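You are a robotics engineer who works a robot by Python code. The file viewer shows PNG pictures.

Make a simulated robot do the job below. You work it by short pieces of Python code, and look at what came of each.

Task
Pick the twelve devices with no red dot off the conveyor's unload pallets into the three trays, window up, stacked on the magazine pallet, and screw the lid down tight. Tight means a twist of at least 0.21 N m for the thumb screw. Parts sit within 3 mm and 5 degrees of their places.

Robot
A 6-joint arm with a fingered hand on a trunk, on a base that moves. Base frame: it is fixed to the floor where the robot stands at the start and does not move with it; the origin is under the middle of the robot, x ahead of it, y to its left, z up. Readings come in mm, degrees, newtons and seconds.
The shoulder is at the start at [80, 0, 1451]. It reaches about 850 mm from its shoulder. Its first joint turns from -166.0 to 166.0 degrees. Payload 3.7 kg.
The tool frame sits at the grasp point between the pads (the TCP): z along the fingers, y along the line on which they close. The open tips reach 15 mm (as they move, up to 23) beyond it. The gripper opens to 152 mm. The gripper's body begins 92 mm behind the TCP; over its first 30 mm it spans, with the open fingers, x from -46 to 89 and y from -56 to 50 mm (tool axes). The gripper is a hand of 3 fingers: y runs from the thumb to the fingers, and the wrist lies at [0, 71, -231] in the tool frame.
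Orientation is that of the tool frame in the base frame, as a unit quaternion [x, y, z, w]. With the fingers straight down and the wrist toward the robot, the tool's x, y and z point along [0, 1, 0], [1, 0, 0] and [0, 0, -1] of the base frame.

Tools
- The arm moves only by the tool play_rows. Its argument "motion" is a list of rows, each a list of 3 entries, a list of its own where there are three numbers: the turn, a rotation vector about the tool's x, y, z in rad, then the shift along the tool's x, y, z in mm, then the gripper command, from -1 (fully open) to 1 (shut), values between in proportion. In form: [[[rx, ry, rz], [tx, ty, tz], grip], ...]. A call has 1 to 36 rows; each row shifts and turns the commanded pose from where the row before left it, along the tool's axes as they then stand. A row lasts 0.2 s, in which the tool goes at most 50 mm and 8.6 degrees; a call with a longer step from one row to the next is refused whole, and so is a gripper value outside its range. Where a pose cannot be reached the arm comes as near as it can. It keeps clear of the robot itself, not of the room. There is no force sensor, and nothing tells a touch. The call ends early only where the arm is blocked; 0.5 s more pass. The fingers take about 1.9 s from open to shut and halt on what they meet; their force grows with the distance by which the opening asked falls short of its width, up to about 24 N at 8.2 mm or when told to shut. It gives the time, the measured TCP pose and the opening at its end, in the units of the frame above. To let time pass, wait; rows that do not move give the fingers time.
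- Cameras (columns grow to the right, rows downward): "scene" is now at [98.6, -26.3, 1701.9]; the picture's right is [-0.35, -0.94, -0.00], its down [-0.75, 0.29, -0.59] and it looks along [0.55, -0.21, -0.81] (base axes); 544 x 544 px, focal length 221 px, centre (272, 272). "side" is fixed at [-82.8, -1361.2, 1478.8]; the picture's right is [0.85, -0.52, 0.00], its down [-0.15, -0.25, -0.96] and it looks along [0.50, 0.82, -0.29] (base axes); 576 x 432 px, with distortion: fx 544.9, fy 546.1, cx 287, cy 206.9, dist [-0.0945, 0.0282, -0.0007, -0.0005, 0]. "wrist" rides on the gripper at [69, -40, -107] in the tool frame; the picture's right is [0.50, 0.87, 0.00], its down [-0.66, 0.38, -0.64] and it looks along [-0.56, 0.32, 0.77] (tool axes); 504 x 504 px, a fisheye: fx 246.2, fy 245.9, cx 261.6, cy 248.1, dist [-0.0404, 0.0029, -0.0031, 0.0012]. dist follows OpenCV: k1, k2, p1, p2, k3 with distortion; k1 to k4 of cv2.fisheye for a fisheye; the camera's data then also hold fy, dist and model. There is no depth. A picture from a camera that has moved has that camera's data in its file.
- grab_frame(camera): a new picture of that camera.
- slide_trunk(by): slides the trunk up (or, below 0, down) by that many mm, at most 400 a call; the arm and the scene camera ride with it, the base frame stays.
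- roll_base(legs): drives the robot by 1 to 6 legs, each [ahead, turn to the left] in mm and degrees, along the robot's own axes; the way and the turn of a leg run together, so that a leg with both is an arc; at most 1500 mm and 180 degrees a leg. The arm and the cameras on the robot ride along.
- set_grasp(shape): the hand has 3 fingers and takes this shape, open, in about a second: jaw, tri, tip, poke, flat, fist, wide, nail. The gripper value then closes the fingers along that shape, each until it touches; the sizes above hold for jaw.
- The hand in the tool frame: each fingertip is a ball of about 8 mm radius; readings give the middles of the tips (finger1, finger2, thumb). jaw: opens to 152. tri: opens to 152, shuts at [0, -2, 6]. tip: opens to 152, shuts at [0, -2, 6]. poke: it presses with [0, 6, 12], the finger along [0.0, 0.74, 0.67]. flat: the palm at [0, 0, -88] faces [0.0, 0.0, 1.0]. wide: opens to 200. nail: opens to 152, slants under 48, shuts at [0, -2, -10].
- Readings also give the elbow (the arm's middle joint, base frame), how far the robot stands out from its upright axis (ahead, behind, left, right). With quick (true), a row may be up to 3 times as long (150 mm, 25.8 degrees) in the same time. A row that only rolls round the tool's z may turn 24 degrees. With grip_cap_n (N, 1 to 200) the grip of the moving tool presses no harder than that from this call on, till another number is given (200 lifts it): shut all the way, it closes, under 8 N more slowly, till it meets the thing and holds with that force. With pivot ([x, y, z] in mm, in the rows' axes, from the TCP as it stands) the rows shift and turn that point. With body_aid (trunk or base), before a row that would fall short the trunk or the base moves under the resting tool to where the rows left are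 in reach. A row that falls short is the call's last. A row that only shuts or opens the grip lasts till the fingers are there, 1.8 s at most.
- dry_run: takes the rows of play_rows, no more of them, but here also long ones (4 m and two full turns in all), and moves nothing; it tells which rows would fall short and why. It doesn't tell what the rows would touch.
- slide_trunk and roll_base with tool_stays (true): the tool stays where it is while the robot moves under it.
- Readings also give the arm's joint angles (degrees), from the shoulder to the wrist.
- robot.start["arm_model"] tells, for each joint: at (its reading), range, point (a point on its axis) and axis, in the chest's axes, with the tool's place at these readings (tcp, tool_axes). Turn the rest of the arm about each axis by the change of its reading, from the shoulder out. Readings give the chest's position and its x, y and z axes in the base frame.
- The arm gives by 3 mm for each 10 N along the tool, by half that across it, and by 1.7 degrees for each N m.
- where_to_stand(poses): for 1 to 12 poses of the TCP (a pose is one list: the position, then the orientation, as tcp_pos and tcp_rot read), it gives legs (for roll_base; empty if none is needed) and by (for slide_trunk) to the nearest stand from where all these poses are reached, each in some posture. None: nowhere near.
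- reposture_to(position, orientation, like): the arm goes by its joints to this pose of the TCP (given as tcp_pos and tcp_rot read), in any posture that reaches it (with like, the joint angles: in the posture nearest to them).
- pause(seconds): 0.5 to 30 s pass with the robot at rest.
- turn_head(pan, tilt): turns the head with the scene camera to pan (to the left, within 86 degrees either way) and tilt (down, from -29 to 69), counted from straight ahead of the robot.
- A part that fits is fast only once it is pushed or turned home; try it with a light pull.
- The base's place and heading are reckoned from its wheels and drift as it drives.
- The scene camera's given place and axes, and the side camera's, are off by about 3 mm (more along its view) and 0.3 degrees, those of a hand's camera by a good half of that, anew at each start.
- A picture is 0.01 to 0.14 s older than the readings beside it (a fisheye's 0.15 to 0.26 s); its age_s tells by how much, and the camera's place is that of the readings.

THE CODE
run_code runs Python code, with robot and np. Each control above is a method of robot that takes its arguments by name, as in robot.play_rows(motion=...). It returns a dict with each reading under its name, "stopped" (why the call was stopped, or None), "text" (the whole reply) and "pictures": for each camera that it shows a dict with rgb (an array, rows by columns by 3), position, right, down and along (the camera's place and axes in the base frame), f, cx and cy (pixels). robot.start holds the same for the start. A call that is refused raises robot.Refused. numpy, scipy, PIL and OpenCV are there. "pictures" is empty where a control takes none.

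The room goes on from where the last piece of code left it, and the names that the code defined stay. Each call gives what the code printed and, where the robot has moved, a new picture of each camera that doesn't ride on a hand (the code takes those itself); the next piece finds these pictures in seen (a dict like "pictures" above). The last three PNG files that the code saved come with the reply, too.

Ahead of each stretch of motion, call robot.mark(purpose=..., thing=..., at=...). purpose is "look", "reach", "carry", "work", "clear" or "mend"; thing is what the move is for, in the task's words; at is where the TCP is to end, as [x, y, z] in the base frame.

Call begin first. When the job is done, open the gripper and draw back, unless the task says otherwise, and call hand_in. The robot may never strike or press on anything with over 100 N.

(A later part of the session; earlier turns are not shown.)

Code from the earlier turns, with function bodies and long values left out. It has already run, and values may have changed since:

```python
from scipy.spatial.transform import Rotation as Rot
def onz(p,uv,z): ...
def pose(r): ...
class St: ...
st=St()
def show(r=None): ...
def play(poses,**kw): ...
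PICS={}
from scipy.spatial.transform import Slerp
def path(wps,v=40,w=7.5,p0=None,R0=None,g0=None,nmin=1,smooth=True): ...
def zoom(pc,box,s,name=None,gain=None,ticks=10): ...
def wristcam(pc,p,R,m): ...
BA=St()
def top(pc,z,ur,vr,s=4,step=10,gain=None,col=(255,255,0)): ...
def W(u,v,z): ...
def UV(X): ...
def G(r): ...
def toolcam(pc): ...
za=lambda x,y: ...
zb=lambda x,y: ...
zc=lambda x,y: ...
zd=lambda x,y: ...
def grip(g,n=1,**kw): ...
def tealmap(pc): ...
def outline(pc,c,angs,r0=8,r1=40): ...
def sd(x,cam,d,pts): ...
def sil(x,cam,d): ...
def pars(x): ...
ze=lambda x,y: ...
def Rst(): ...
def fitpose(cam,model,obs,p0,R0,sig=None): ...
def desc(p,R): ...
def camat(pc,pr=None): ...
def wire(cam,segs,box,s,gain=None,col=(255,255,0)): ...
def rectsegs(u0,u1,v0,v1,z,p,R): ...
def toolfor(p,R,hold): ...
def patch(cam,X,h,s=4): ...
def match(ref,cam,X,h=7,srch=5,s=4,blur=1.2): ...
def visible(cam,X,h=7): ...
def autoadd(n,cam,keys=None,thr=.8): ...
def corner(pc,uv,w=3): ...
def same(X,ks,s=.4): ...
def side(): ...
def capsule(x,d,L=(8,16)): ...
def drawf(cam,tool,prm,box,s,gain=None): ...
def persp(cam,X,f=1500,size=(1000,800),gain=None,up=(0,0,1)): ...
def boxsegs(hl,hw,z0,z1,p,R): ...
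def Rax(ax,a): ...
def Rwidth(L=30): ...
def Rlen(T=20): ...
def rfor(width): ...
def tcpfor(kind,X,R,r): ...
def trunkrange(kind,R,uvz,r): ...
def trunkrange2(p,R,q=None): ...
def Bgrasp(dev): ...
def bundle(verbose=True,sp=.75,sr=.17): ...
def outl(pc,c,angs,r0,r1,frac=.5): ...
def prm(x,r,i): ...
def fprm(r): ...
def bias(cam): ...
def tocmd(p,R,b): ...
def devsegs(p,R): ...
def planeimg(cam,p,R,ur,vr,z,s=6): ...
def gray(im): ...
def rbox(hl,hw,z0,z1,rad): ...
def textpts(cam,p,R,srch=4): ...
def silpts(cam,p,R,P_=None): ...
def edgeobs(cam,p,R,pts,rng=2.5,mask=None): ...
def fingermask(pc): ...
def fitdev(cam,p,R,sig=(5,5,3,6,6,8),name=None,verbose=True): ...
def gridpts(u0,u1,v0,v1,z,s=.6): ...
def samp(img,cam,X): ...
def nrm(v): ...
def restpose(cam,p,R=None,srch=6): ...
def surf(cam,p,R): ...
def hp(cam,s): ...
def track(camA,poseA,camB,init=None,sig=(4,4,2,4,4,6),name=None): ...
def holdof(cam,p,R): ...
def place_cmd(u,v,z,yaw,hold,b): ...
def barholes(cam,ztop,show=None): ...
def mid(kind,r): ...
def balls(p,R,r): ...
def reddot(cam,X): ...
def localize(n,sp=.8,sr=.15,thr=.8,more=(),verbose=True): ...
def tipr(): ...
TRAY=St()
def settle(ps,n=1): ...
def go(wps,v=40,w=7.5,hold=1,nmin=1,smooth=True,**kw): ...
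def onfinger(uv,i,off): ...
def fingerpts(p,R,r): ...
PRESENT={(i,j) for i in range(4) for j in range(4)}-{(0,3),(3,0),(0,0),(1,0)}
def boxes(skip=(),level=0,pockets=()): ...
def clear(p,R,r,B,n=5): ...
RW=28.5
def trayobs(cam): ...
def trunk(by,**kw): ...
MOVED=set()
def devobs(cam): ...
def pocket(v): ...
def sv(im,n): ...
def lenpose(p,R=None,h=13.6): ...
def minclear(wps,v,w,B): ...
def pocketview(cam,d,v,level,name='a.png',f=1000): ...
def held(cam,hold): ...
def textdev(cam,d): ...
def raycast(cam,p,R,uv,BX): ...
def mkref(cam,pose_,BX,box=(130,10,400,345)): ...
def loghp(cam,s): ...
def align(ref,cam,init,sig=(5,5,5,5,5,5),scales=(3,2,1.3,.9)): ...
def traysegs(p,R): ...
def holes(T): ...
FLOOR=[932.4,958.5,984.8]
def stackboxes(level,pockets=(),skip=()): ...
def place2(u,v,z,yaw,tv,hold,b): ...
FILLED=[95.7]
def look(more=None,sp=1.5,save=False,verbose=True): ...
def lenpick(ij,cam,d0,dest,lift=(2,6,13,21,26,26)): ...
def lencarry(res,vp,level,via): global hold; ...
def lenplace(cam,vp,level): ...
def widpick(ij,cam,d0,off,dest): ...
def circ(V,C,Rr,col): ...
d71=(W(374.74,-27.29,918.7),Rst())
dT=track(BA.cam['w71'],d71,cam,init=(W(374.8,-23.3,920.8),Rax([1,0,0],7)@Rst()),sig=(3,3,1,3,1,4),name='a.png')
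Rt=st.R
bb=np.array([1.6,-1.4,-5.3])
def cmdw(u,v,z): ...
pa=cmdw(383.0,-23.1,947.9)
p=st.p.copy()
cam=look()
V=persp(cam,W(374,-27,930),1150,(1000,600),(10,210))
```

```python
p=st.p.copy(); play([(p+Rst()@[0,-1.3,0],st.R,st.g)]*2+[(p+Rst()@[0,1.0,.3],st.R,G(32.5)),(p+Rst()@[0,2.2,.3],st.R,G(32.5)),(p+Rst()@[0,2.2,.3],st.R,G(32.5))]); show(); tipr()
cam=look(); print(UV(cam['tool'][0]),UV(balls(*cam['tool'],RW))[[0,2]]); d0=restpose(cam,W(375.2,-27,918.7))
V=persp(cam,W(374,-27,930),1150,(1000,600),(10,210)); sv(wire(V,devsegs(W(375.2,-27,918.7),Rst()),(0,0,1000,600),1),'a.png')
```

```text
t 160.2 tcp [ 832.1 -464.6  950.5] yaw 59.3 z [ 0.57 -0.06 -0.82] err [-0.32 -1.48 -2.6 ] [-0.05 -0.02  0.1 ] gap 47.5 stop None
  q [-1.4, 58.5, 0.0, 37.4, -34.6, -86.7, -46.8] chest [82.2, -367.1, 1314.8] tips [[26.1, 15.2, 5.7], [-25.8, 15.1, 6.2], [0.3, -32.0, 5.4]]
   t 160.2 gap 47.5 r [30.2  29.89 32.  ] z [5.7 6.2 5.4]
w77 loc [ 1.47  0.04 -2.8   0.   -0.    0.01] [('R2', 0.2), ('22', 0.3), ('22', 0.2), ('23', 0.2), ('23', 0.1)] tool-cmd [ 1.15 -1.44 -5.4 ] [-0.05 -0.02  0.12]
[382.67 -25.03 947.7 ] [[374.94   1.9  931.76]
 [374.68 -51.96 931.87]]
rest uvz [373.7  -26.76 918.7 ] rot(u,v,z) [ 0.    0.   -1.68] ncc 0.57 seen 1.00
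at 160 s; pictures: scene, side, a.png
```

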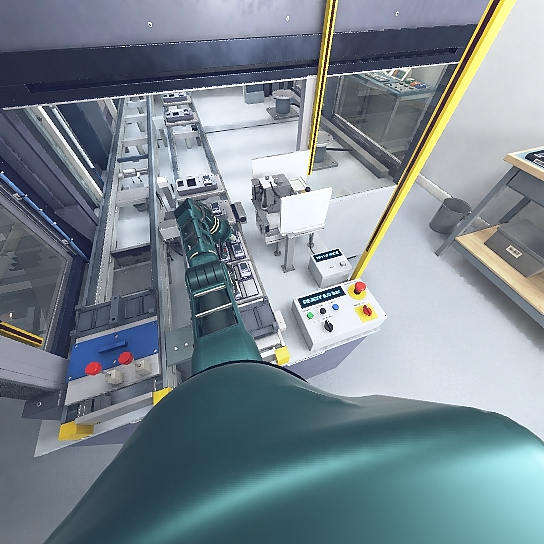

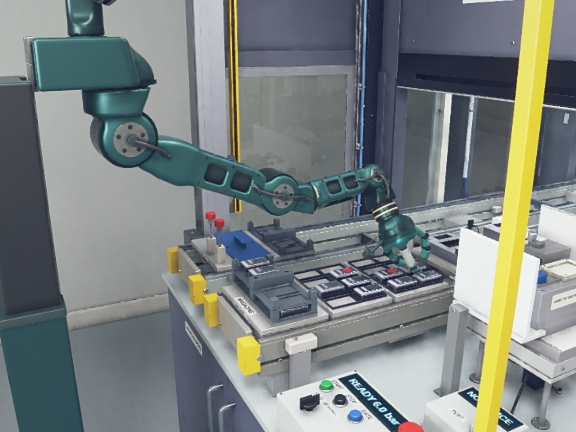

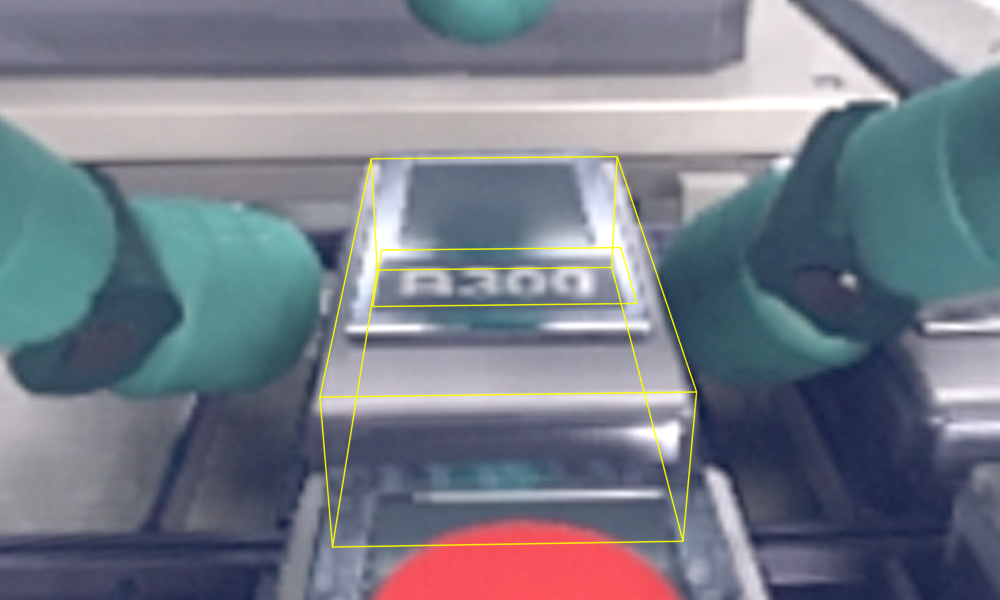

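```python
d0=(W(374.6,-26.4,918.7),Rst()); c0_=cam
p=st.p.copy(); e=Rst()@[0,-1.0,-2.4]; play([(p+e*.5,st.R,G(26)),(p+e,st.R,G(21)),(p+e,st.R,G(21)),(p+e,st.R,G(21))],grip_cap_n=6); show(); tipr()
c1=look(); print(UV(c1['tool'][0]),UV(balls(*c1['tool'],RW))[[0,2]]); d1=track(c0_,d0,c1,init=d0,sig=(1,1.5,.5,1,1,1))
sv(np.hstack([persp(c,W(374,y,930),1300,(700,600),(10,210))['rgb'] for c,y in ((BA.cam['w35'],27),(c1,-27))]),'b.png')
```

```text
t 161.3 tcp [ 832.3 -467.1  948.4] yaw 59.3 z [ 0.57 -0.06 -0.82] err [-0.03 -2.98 -2.3 ] [-0.05 -0.02  0.1 ] gap 40.0 stop None
  q [-1.3, 58.6, 0.0, 36.8, -34.7, -86.3, -46.6] chest [82.0, -366.9, 1314.8] tips [[23.8, 14.6, 5.6], [-15.6, 10.4, 2.8], [0.3, -28.2, 4.4]]
   t 161.3 gap 40.0 r [27.92 18.75 28.2 ] z [5.6 2.8 4.4]
w78 loc [ 1.44  1.73 -2.34  0.    0.03 -0.02] [('R2', 0.3), ('22', 0.2), ('22', 0.2)] tool-cmd [ 1.41 -1.25 -4.64] [-0.05  0.    0.09]
[382.92 -25.82 946.06] [[375.19   1.12 930.12]
 [374.9  -52.74 930.23]]
held uvz [375.44 -26.67 918.82] rot(u,v,z) [-0.11  0.3  -0.22] moved in hand [ 0.91 -0.25  0.12 -0.11  0.3  -0.22] ncc 0.89
at 161 s; pictures: scene, side, b.png
```

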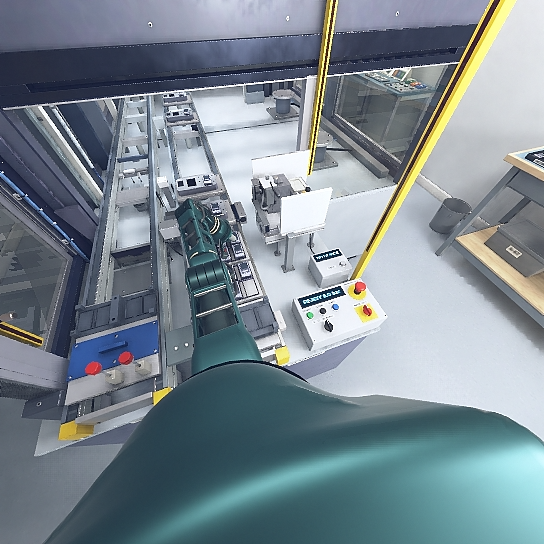

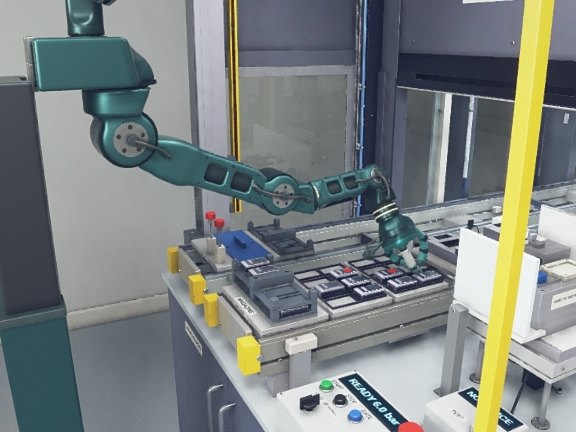

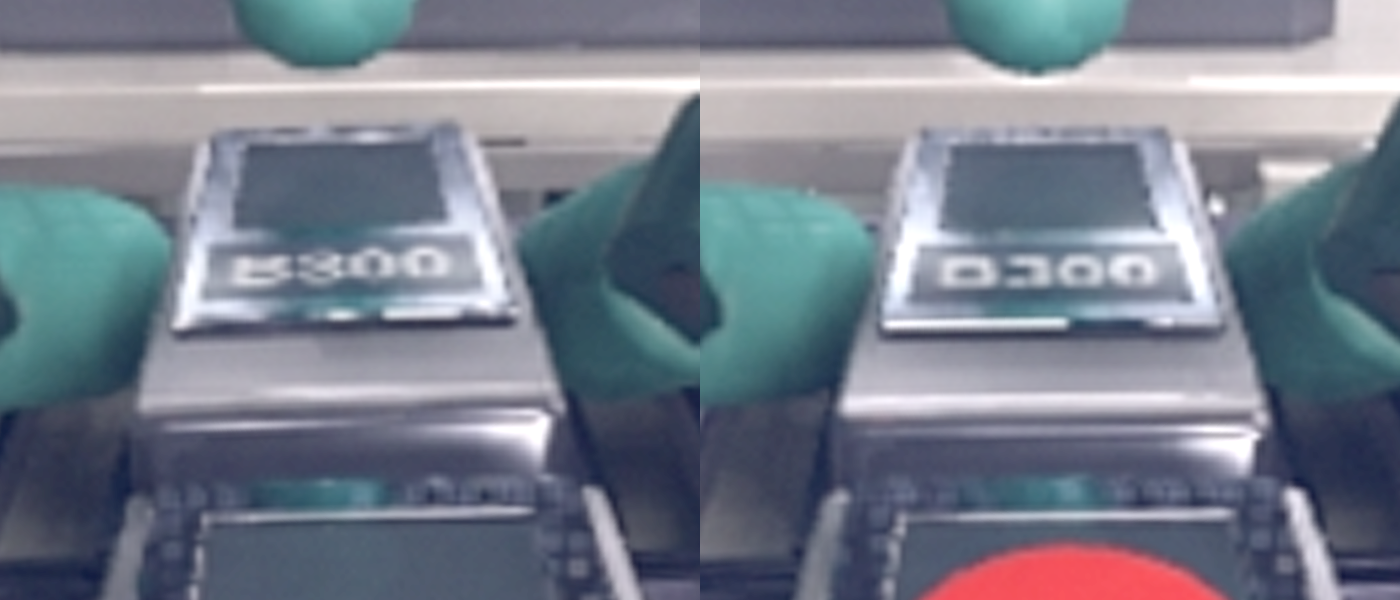

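```python
p=st.p.copy(); e=Rst()@[.3,-.7,-3.0]; play([(p+e*.5,st.R,st.g),(p+e,st.R,st.g),(p+e,st.R,st.g)],grip_cap_n=1); show(); tipr()
c2=look(); print(UV(c2['tool'][0]),UV(balls(*c2['tool'],RW))[[0,2]])
sv(np.hstack([persp(c,W(374,y,930),1300,(700,600),(10,210))['rgb'] for c,y in ((c1,-27),(c2,-27))]),'b.png')
```

```text
t 162.3 tcp [ 831.2 -467.3  948.3] yaw 59.3 z [ 0.57 -0.06 -0.82] err [-1.37 -2.46  0.6 ] [-0.08 -0.16  0.06] gap 39.7 stop None
  q [-1.3, 58.5, 0.0, 36.9, -34.7, -86.1, -46.5] chest [82.2, -365.8, 1314.9] tips [[23.8, 14.6, 5.6], [-20.1, 11.8, 4.8], [-0.5, -29.0, 5.7]]
   t 162.3 gap 39.7 r [27.92 23.31 29.  ] z [5.6 4.8 5.7]
w79 loc [ 2.02  1.42 -2.32  0.    0.03 -0.01] [('R2', 0.3), ('22', 0.1), ('22', 0.2)] tool-cmd [ 0.65 -1.04 -1.72] [-0.08 -0.13  0.05]
[382.44 -26.37 945.98] [[374.77   0.57 930.01]
 [374.45 -53.3  930.14]]
at 162 s; pictures: scene, side, b.png
```

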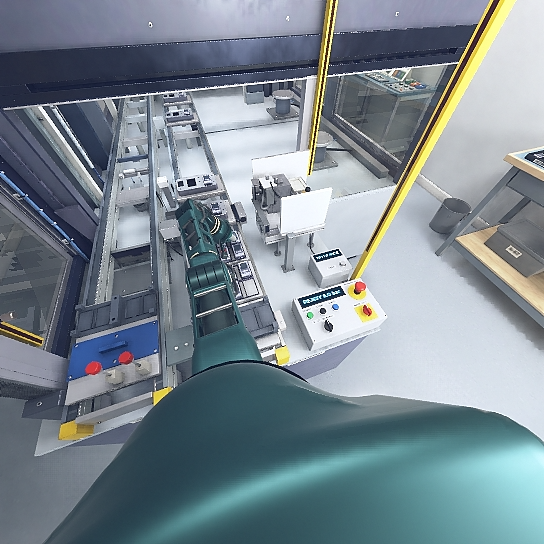

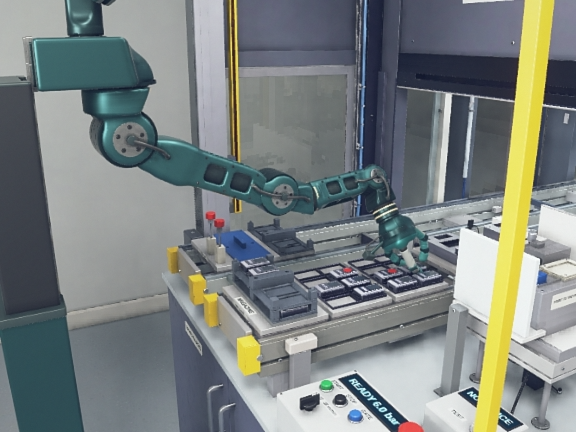

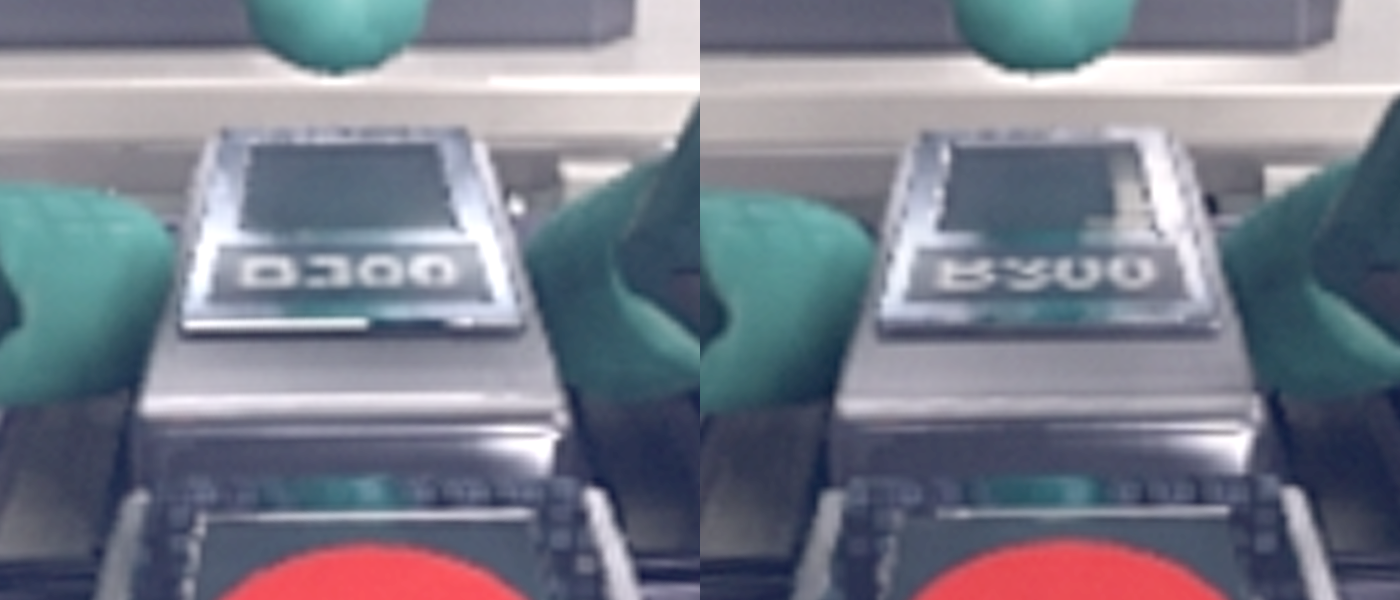

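```python
p=st.p.copy(); play([(p+[0,0,1],st.R,st.g),(p+[0,0,1.5],st.R,st.g),(p+[0,0,1.5],st.R,st.g)],grip_cap_n=6); tipr(); c2=look(); d1=track(c1,d1,c2,init=d1,sig=(1,1.5,.5,1,1,1))
robot.mark(purpose='carry',thing='device with no red dot',at=W(5,-93,988).tolist())
play([(p+[0,0,d],st.R,st.g) for d in (3,4.5,6,7.5,8,8)]); show(); tipr()
c3=look(); d2=track(c2,d1,c3,sig=(1,1.5,1.5,2,3,2)); print(textdev(c3,d2))
sv(np.hstack([persp(c,c['tool'][0]+Rst()@[-8,0,-15],1300,(700,600),(10,210))['rgb'] for c in (c2,c3)]),'b.png')
```

```text
t 163.4 gap 37.8 r [27.92 17.1  27.8 ] z [5.6 2.8 5.9]
w80 loc [ 1.98  1.46 -2.43  0.    0.02 -0.01] [('R2', 0.3), ('22', 0.1), ('22', 0.2)] tool-cmd [ 0.61 -1.1  -3.33] [-0.05  0.    0.09]
held uvz [375.41 -26.47 919.01] rot(u,v,z) [-0.58  0.18 -0.14] moved in hand [-0.05  0.31  0.19 -0.47 -0.11  0.08] ncc 0.89
t 165.1 tcp [ 831.4 -466.5  953.8] yaw 59.2 z [ 0.57 -0.06 -0.82] err [-1.17 -1.66 -1.9 ] [-0.13  0.11  0.08] gap 38.1 stop None
  q [-1.3, 58.4, 0.0, 38.3, -34.6, -87.2, -47.3] chest [82.9, -367.7, 1315.2] tips [[22.7, 13.7, 6.4], [-16.5, 8.8, 4.0], [-0.1, -29.6, 6.5]]
   t 165.1 gap 38.1 r [26.51 18.7  29.6 ] z [6.4 4.  6.5]
w81 loc [ 1.83  0.3  -3.83  0.    0.01 -0.  ] [('R2', 0.3), ('22', 0.1), ('22', 0.1)] tool-cmd [ 0.67 -1.36 -5.73] [-0.12  0.13  0.08]
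held uvz [374.95 -27.55 922.99] rot(u,v,z) [ 1.57  0.95 -0.84] moved in hand [-0.34 -1.29 -0.13  2.23  0.64 -0.69] ncc 0.80
[[-0.77, -0.07, 0.76], [-1.14, -0.03, 0.7]]
at 165 s; pictures: scene, side, b.png
```

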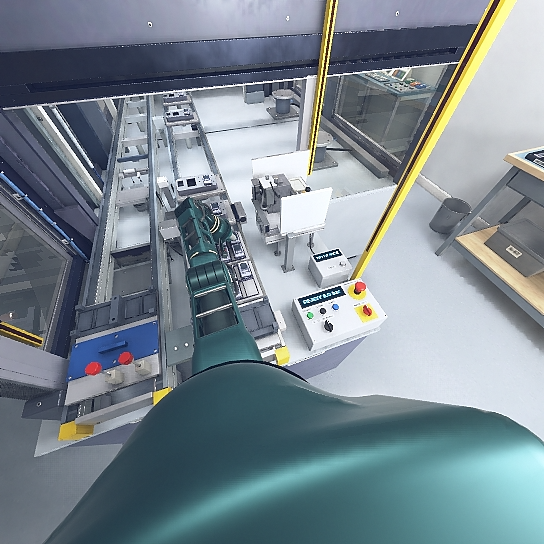

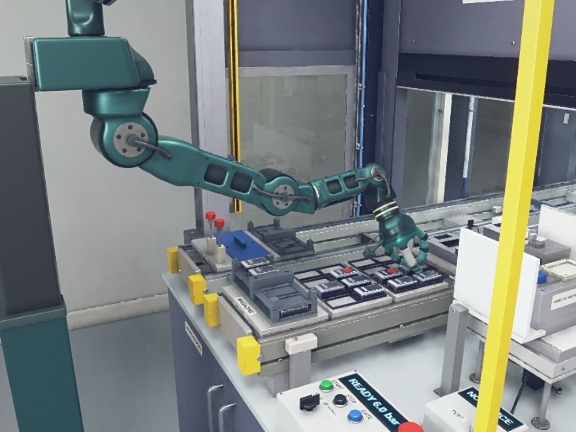

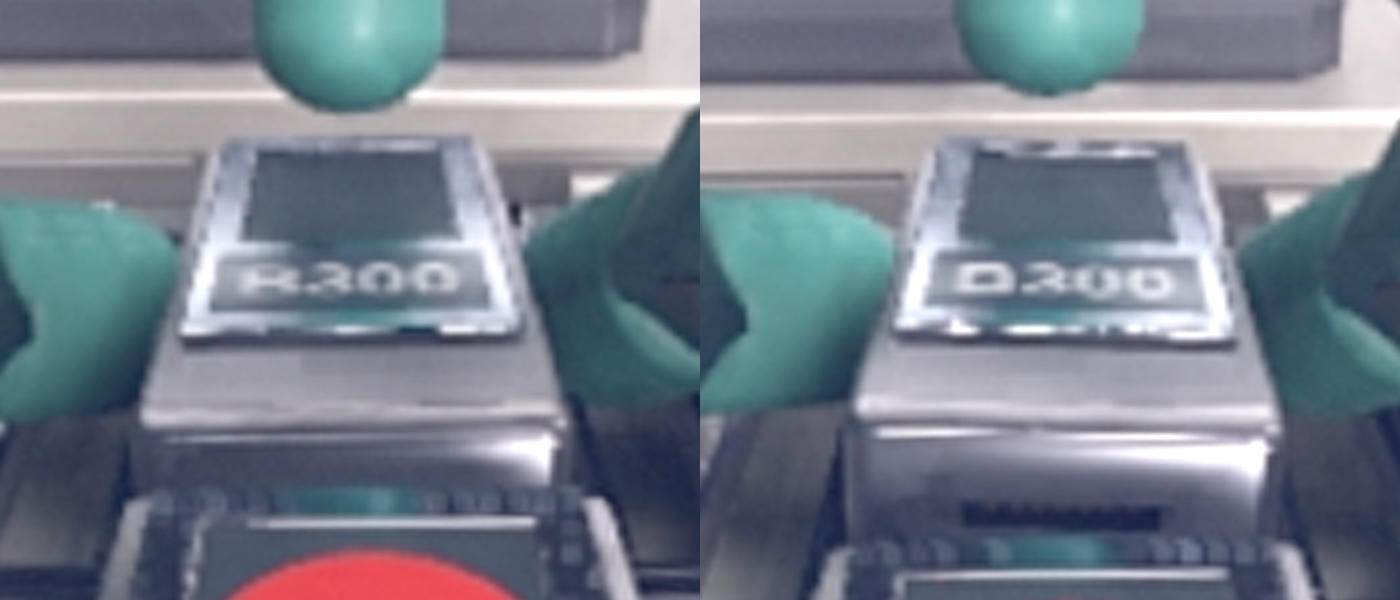

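```python
PRESENT.discard((3,2)); p=st.p.copy(); play([(p+[0,0,d],st.R,st.g) for d in (2,6,11,17,21,22,22)]); show(); tipr()
c4=look(); hold=holdof(c3,*d2); d3=track(c3,d2,c4,sig=(1,1.5,1.5,2,3,2)); print(textdev(c4,d3),desc(*held(c4,hold)))
sv(np.hstack([persp(c,c['tool'][0]+Rst()@[-8,0,-15],1300,(700,600),(10,210))['rgb'] for c in (c3,c4)]),'b.png')
```

```text
t 167.0 tcp [ 831.6 -466.5  974.2] yaw 59.2 z [ 0.57 -0.06 -0.82] err [-0.97 -1.66 -3.5 ] [-0.13  0.11  0.08] gap 38.6 stop None
  q [-1.2, 58.7, 0.0, 42.2, -34.5, -90.7, -49.7] chest [82.9, -367.7, 1315.2] tips [[22.7, 13.7, 6.4], [-17.9, 11.2, 4.7], [1.2, -29.5, 6.5]]
   t 167.0 gap 38.6 r [26.51 21.12 29.52] z [6.4 4.7 6.5]
w82 loc [ 2.5   1.39 -2.21 -0.02 -0.07  0.7 ] [('R2', 0.7), ('22', 0.2), ('22', 0.2), ('33', 0.5), ('33', 0.2)] tool-cmd [ 1.54 -0.26 -5.71] [-0.15  0.05  0.78]
held uvz [375.59 -26.81 944.57] rot(u,v,z) [ 0.48  1.41 -0.8 ] moved in hand [-0.06 -0.09 -0.43 -1.07  0.54 -0.65] ncc 0.75
[[-0.93, -0.04, 0.72], [-0.84, 0.02, 0.72]] uvz [375.77 -26.48 945.  ] rot(u,v,z) [ 1.55  0.88 -0.14]
at 167 s; pictures: scene, side, b.png
```

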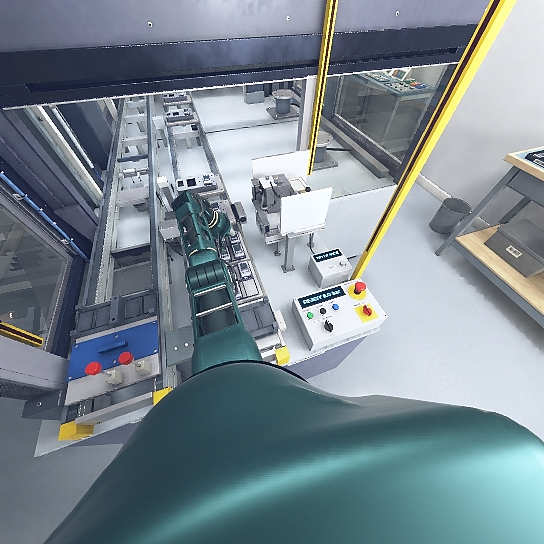

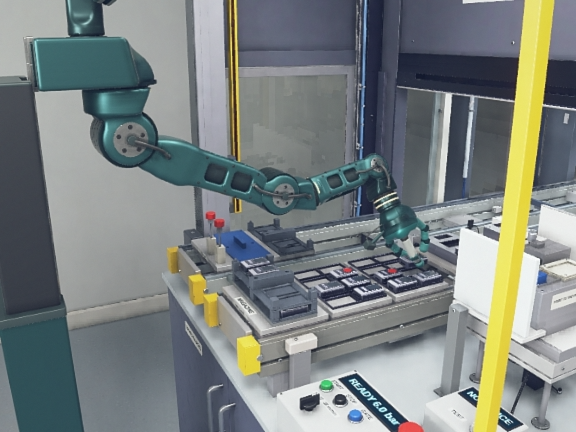

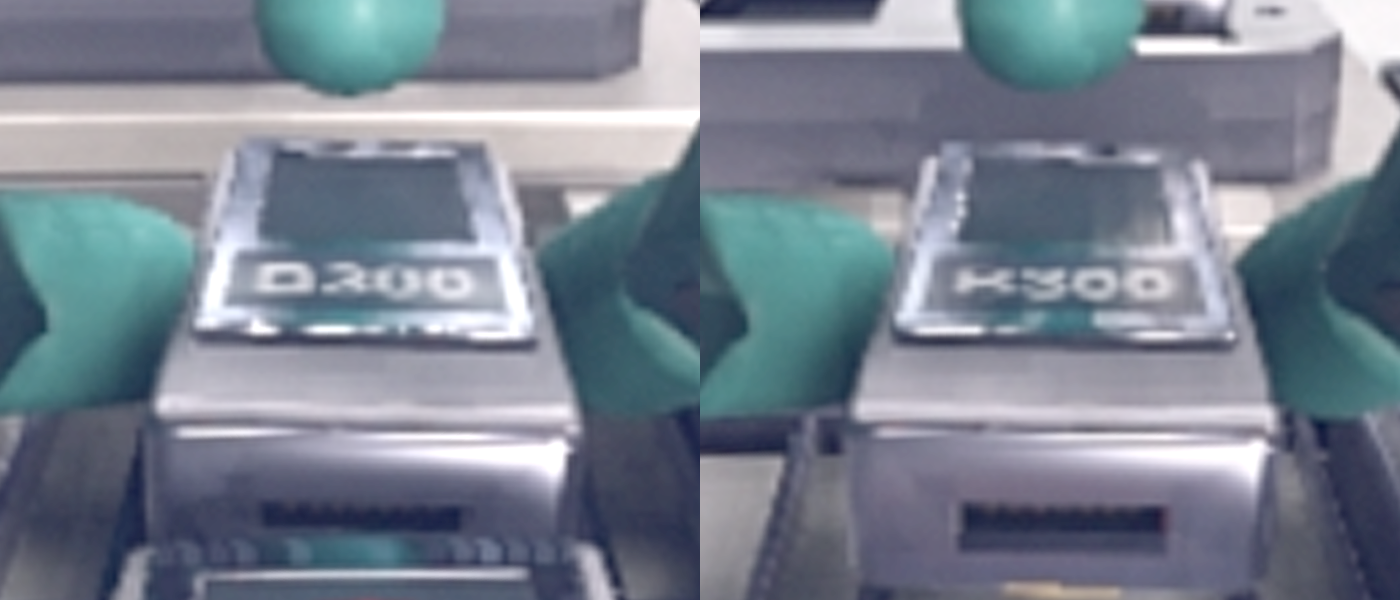

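```python
hold=(holdof(c4,*d3)[0]*.5+hold[0]*.5,Slerp([0,1],Rot.from_matrix([holdof(c4,*d3)[1],hold[1]]))(.5).as_matrix()); MOVED.add((3,3))
b=(np.array([.6,-1.5,-1.0]),np.eye(3))
pt,Rt=place_cmd(*pocket(-95.6),FLOOR[1]+10,TRAY.yaw,hold,b); print(trunkrange2(pt+[0,0,36],Rt),trunkrange2(pt,Rt))
trunk(122)
wps=[(pt+Rst()@[130,25,62],Rt,None),(pt+Rst()@[12,0,36],Rt,None),(pt+[0,0,14],Rt,None),(pt,Rt,None)]; v=[45,40,18,9]
ps=path(wps,v); print(min(clear(p_,R_,[27,21,29.5],stackboxes(1,FILLED),1)[0] for p_,R_,g_ in ps),[UV(p_+R_@hold[0]).round().tolist() for p_,R_,g_ in ps])
go(wps,v); tipr(); cam=look([trayobs,devobs],1.2); print(barholes(cam,TRAY.top)); d4=held(cam,hold); print(desc(*d4),textdev(cam,d4))
pocketview(cam,d4,-95.6,1,f=800)
sv(top(cam,FLOOR[1]+4,(-55,5),(-125,-5),9,step=5,gain=(20,170)),'b.png')
```

```text
((1410, [12, -7, 0, 145, -35, -113, -81], 1067), (1480, [12, -14, 0, 134, -32, -98, -70], 1140)) ((1380, [12, -8, 0, 144, -35, -112, -80], 1037), (1480, [12, -16, 0, 127, -32, -90, -66], 1142))
trunk 122.0 [-797.0, 43.0]
t 168.9 tcp [ 832.1 -466.5 1095.7] yaw 59.2 z [ 0.57 -0.06 -0.82] err [-0.47 -1.66 -4.  ] [-0.13  0.11  0.08] gap 28.1 stop None
  q [-1.2, 58.7, 0.0, 42.3, -34.5, -90.8, -49.8] chest [82.3, -368.2, 1437.1] tips [[18.7, 11.0, 6.2], [-19.4, 10.6, 5.8], [-0.2, -22.5, 5.6]]
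(11.8, 'stack', 0, 0.0) [[355.0, -29.0, 1070.0], [317.0, -35.0, 1064.0], [271.0, -43.0, 1057.0], [227.0, -51.0, 1050.0], [183.0, -59.0, 1042.0], [141.0, -67.0, 1034.0], [97.0, -76.0, 1026.0], [50.0, -86.0, 1018.0], [16.0, -94.0, 1009.0], [2.0, -95.0, 995.0], [-2.0, -95.0, 980.0], [-2.0, -95.0, 972.0], [-2.0, -95.0, 970.0]]
rows 14 maxerr 0.0 qmin [  -1.  -14.    0.   54.  -38. -113.  -76.] qmax [ 12.  53.   0. 139. -33. -96. -53.] lowest elbow [ 156. -371. 1094.]
t 171.9 tcp [ 449.4 -499.8  995. ] yaw 60.3 z [ 0.58 -0.06 -0.81] err [-2.1  -1.37 -1.82] [0.12 0.23 0.07] gap 25.4 stop None
  q [12.5, -13.9, 0.0, 134.8, -32.0, -99.0, -71.9] chest [82.0, -368.1, 1437.1] tips [[18.8, 10.1, 6.3], [-19.4, 10.6, 5.8], [0.7, -21.0, 5.2]]
   t 171.9 gap 25.4 r [21.34 22.11 21.01] z [6.3 5.8 5.2]
w83 loc [ 0.36 -0.14  0.39  0.01  0.   -0.01] [('TN', 0.0)] tool-cmd [-1.74 -1.52 -1.44] [0.13 0.24 0.06]
{'TN': array([-38.43,   0.  ,   0.96])}
uvz [ -3.58 -96.18 968.09] rot(u,v,z) [ 0.11  0.25 -0.44] []
at 172 s; pictures: scene, side, a.png, b.png
```

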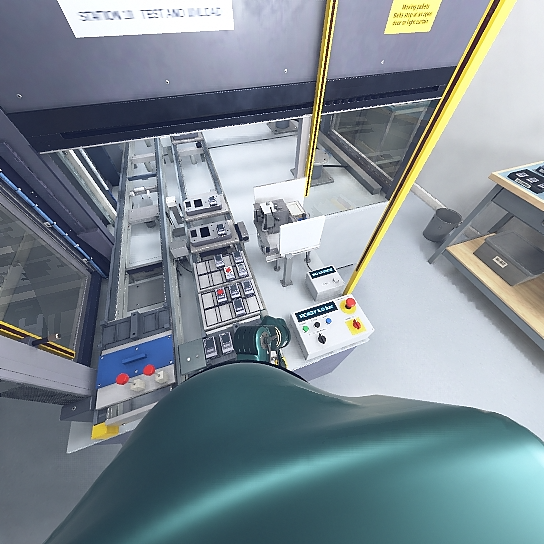

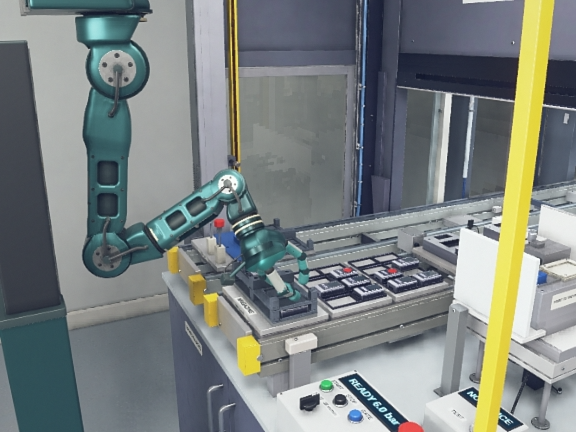

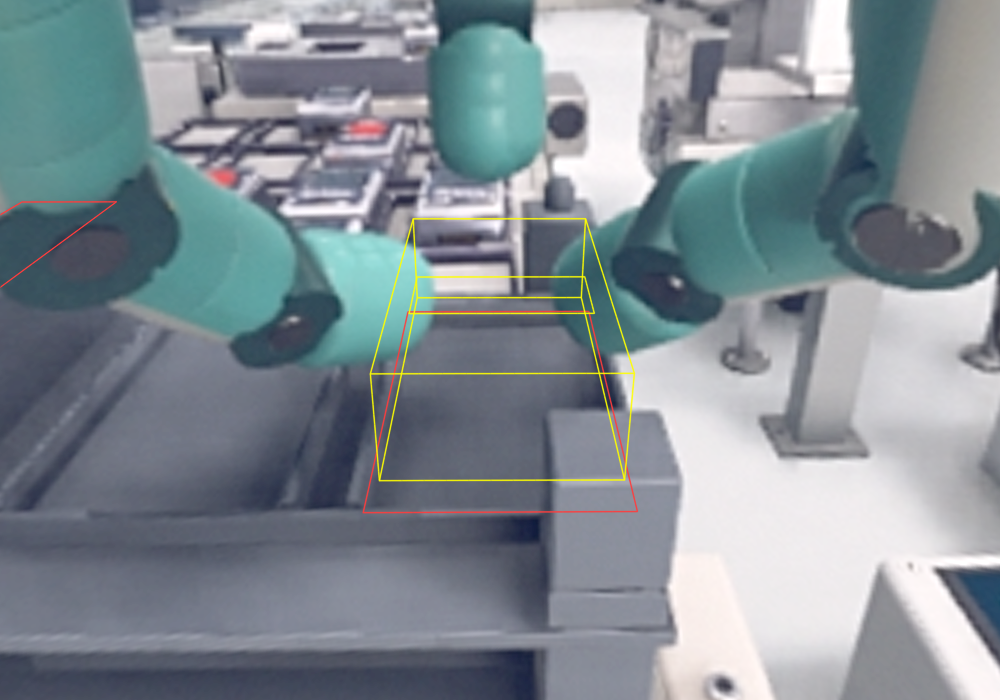

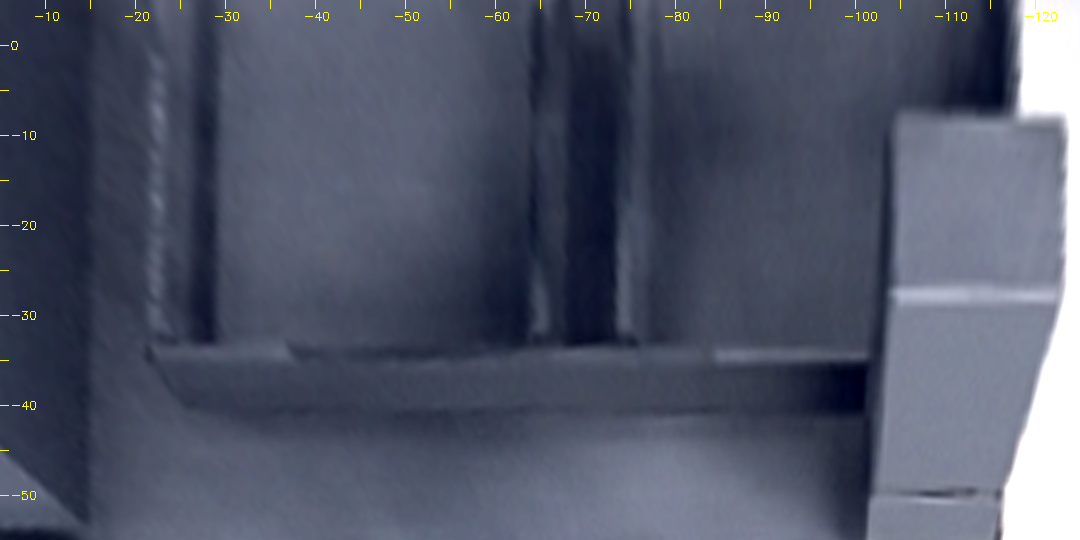

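```python
sc=robot.grab_frame(camera='scene')['pictures']['scene']
zoom(sc,(185,235,265,320),12,'a.png'); zoom(side(),(345,240,455,300),11,'b.png')
V=persp(cam,W(375,-10,930),4000,(1100,600),(10,220)); sv(V['rgb'],'c.png')
```

```text
at 172 s; pictures: a.png, b.png, c.png
```

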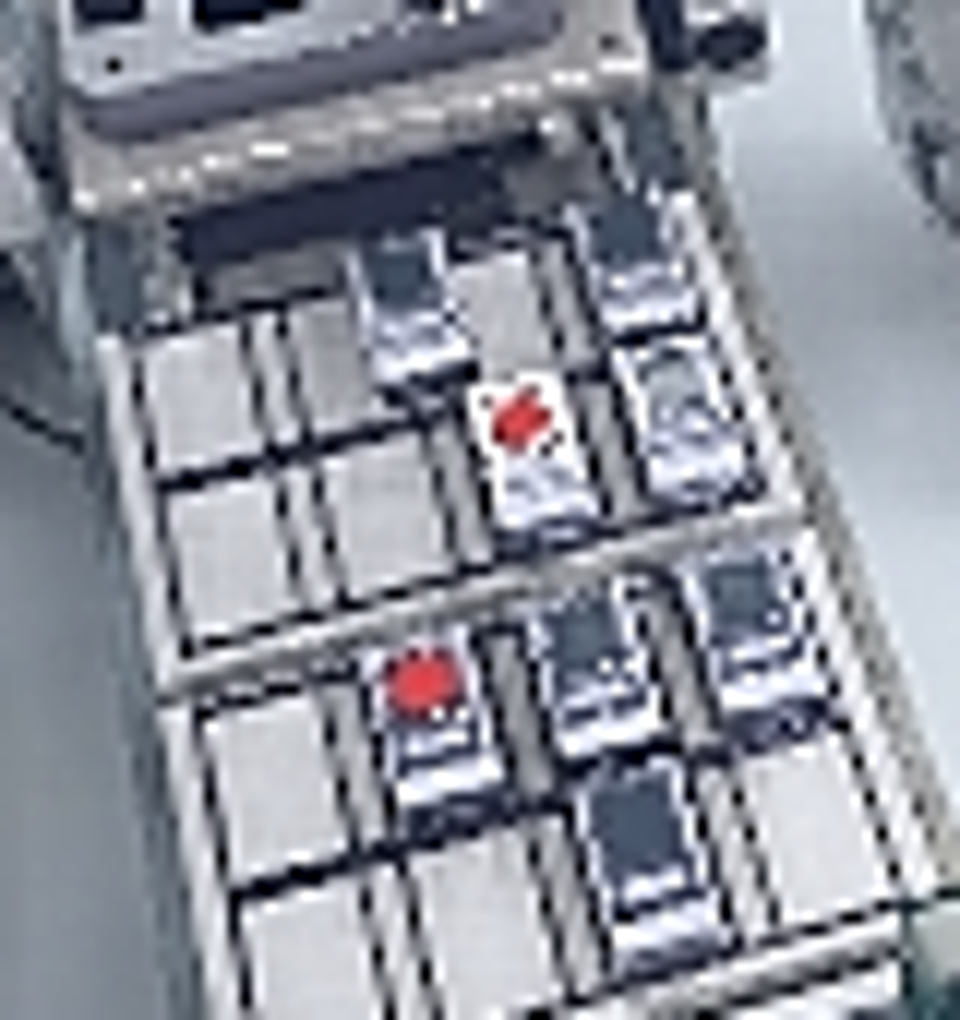

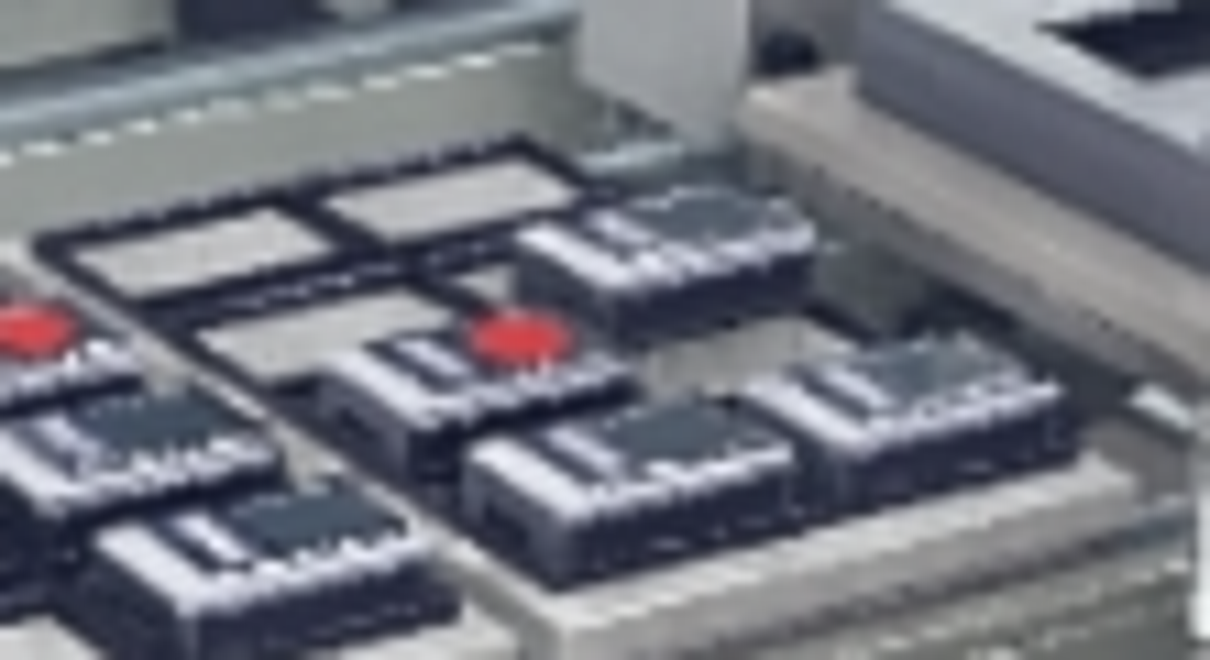

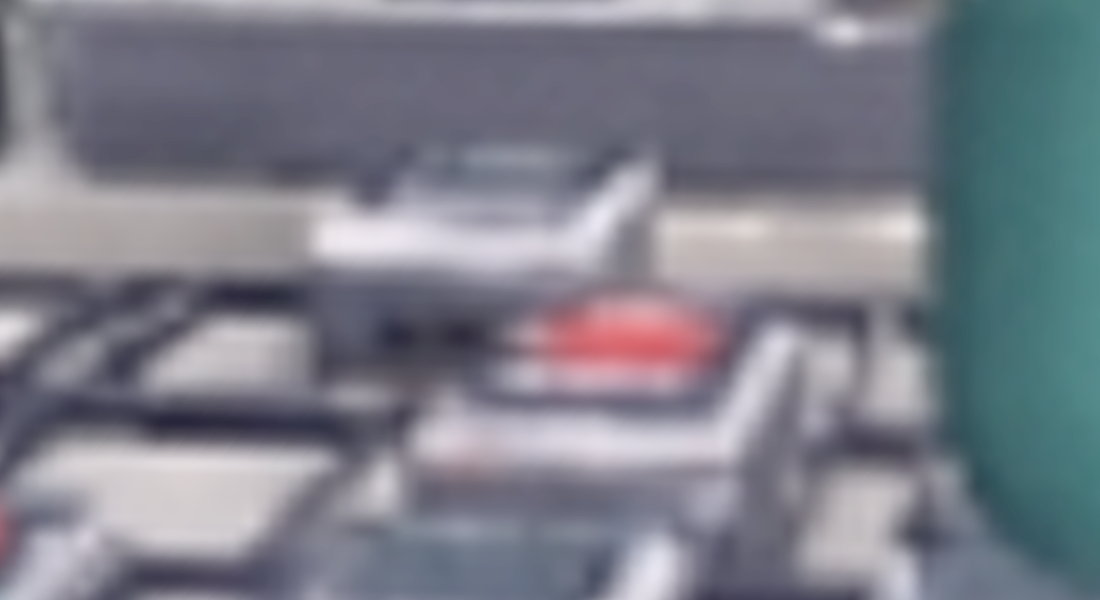

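```python
sd_=side()
cs=[(345+x/11-.45,240+y/11-.45) for x,y in ((517,235),(612,296),(818,238))]
print(UV(onz(sd_,cs,941)))
print(UV(onz(sd_,[(345+x/11-.45,240+y/11-.45) for x,y in ((742,388),(838,456),(1062,390))],936)))
for L in (35,38,41):
    R=Rwidth(L); pg=tcpfor('w',W(378,3,924+8.8),R,RW); pp=tcpfor('w',W(*pocket(-95.6),FLOOR[1]+11.5),R,RW); p3=pp+[0,0,26.3]
    print(L,trunkrange2(pg+[0,0,4],R)[1],trunkrange2(pp+[0,0,40],R),trunkrange2(p3+[0,0,40],R)); print('   third',UV(balls(pg,R,19))[1]-[378,3,924], clear(pp,R,[28,20,28],stackboxes(1,FILLED),3))
```

```text
[[344.03  16.83 941.  ]
 [341.57 -21.91 941.  ]
 [405.26 -16.82 941.  ]]
[[ 342.95  -66.97  936.  ]
 [ 338.67 -104.73  936.  ]
 [ 405.3  -100.7   936.  ]]
35 (1330, [-4, 63, 0, 25, -35, -82, -40], 1205) ((1410, [13, -6, 0, 143, -34, -114, -81], 1066), (1480, [13, -13, 0, 132, -31, -98, -71], 1139)) ((1440, [13, -7, 0, 143, -33, -113, -81], 1097), (1480, [13, -11, 0, 136, -32, -104, -75], 1138))
   third [30.27  0.   30.34] [(1.3, 'stack', 0, 0.0), (2.8, 'post1-1', 1, 0.0), (4.4, 'pin1', 1, 0.0)]
38 (1360, [-4, 59, 0, 26, -36, -77, -36], 1215) ((1400, [14, -7, 0, 146, -32, -112, -80], 1057), (1480, [14, -16, 0, 133, -30, -94, -69], 1141)) ((1430, [14, -8, 0, 145, -32, -111, -80], 1087), (1480, [14, -14, 0, 137, -30, -100, -73], 1140))
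   third [29.1  0.  31.9] [(1.3, 'stack', 0, 0.0), (4.7, 'post1-1', 1, 0.0), (5.7, 'pin1', 1, 0.0)]
41 (1390, [-4, 58, 0, 19, -39, -69, -30], 1241) ((1410, [15, -11, 0, 145, -30, -106, -76], 1068), (1480, [15, -18, 0, 133, -29, -89, -67], 1144)) ((1440, [15, -12, 0, 145, -30, -105, -76], 1098), (1480, [15, -16, 0, 138, -29, -95, -70], 1142))
   third [27.85  0.   33.39] [(1.3, 'stack', 0, 0.0), (6.6, 'post1-1', 1, 0.0), (7.2, 'pin1', 1, 0.0)]
at 172 s; pictures: none, as the robot has not moved
```

```python
R=Rwidth(38); b=(np.array([1.5,-1.0,-4.2]),np.eye(3)); pg=tcpfor('w',W(376,3,924+8.8),R,RW)
dz=92; hi=pg-b[0]+[0,0,27+dz]; p=st.p.copy()
wps=[(p+[0,0,14],None,None),(p+Rst()@[14,2,34],None,G(25)),((p+hi)/2+[0,0,22],R,G(33)),(hi,R,G(34))]; v=[12,22,45,45]
ps=path(wps,v,8); print([clear(p_,R_,[46-38*g_]*3,stackboxes(1,FILLED),1)[0][:2] for p_,R_,g_ in ps][:7]); print(clear(pg,R,[34]*3,stackboxes(1,FILLED),4))
robot.mark(purpose='mend',thing='device with no red dot',at=pg.tolist())
go(wps,v,8,hold=0); trunk(-dz); tipr()
cam=look(save=True); print(UV(balls(*cam['tool'],34)))
dF=track(BA.cam['w71'],d71,cam,init=(W(376,3,924),Rst()),sig=(4,4,1,2,2,4),name='a.png'); restpose(cam,W(376,3,924))
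sv(top(cam,941,(290,430),(-70,70),7,gain=(0,200)),'b.png')
```

```text
[(15.1, 'pin1'), (22.0, 'pin1'), (30.5, 'pin1'), (26.1, 'pin1'), (28.5, 'pin1'), (53.2, 'pin1'), (80.7, 'pin1')]
[(10.4, 'win22', 2, 1.5), (11.6, 'd22', 2, 1.4), (17.9, 'd33', 2, 1.5), (18.6, 'win23', 2, 1.9)]
rows 14 maxerr 0.0 qmin [  -4.  -13.    0.   43.  -37. -112.  -75.] qmax [ 12.  55.   0. 138. -33. -88. -44.] lowest elbow [ 161. -373. 1094.]
t 175.2 tcp [ 834.9 -436.6 1069. ] yaw 60.3 z [ 0.61 -0.05 -0.79] err [-0.02 -0.93 -3.28] [ 0.07  0.23 -0.03] gap 50.6 stop None
  q [-4.2, 55.4, 0.0, 42.6, -35.1, -87.6, -44.5] chest [81.9, -368.0, 1437.1] tips [[30.4, 16.9, 6.3], [-29.9, 17.1, 5.9], [-0.2, -34.2, 6.2]]
trunk -92.0 [-705.0, 135.0]
t 176.8 tcp [ 833.5 -437.5  977.8] yaw 60.3 z [ 0.61 -0.05 -0.79] err [-1.42 -1.83 -2.48] [ 0.07  0.23 -0.03] gap 50.6 stop None
  q [-4.2, 55.4, 0.0, 42.6, -35.1, -87.5, -44.5] chest [82.4, -367.6, 1344.4] tips [[30.4, 16.9, 6.3], [-29.9, 17.1, 5.9], [-0.2, -34.2, 6.2]]
   t 176.8 gap 50.6 r [34.78 34.44 34.2 ] z [6.3 5.9 6.2]
w84 loc [ 2.68  0.72 -2.81  0.01  0.    0.02] [('R2', 0.3), ('22', 0.1), ('22', 0.2)] tool-cmd [ 1.26 -1.11 -5.28] [ 0.08  0.23 -0.01]
[[373.64  34.58 956.97]
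 [417.03   2.84 990.55]
 [373.62 -28.81 956.9 ]]
held uvz [376.4    0.53 923.54] rot(u,v,z) [-0.32 -0.79  0.46] moved in hand [ 0.22 -2.4  -0.46 -0.32 -0.79  0.46] ncc 0.70
rest uvz [375.47   0.55 924.  ] rot(u,v,z) [0.   0.   0.57] ncc 0.91 seen 1.00
at 177 s; pictures: scene, side, w84.png, a.png, b.png
```

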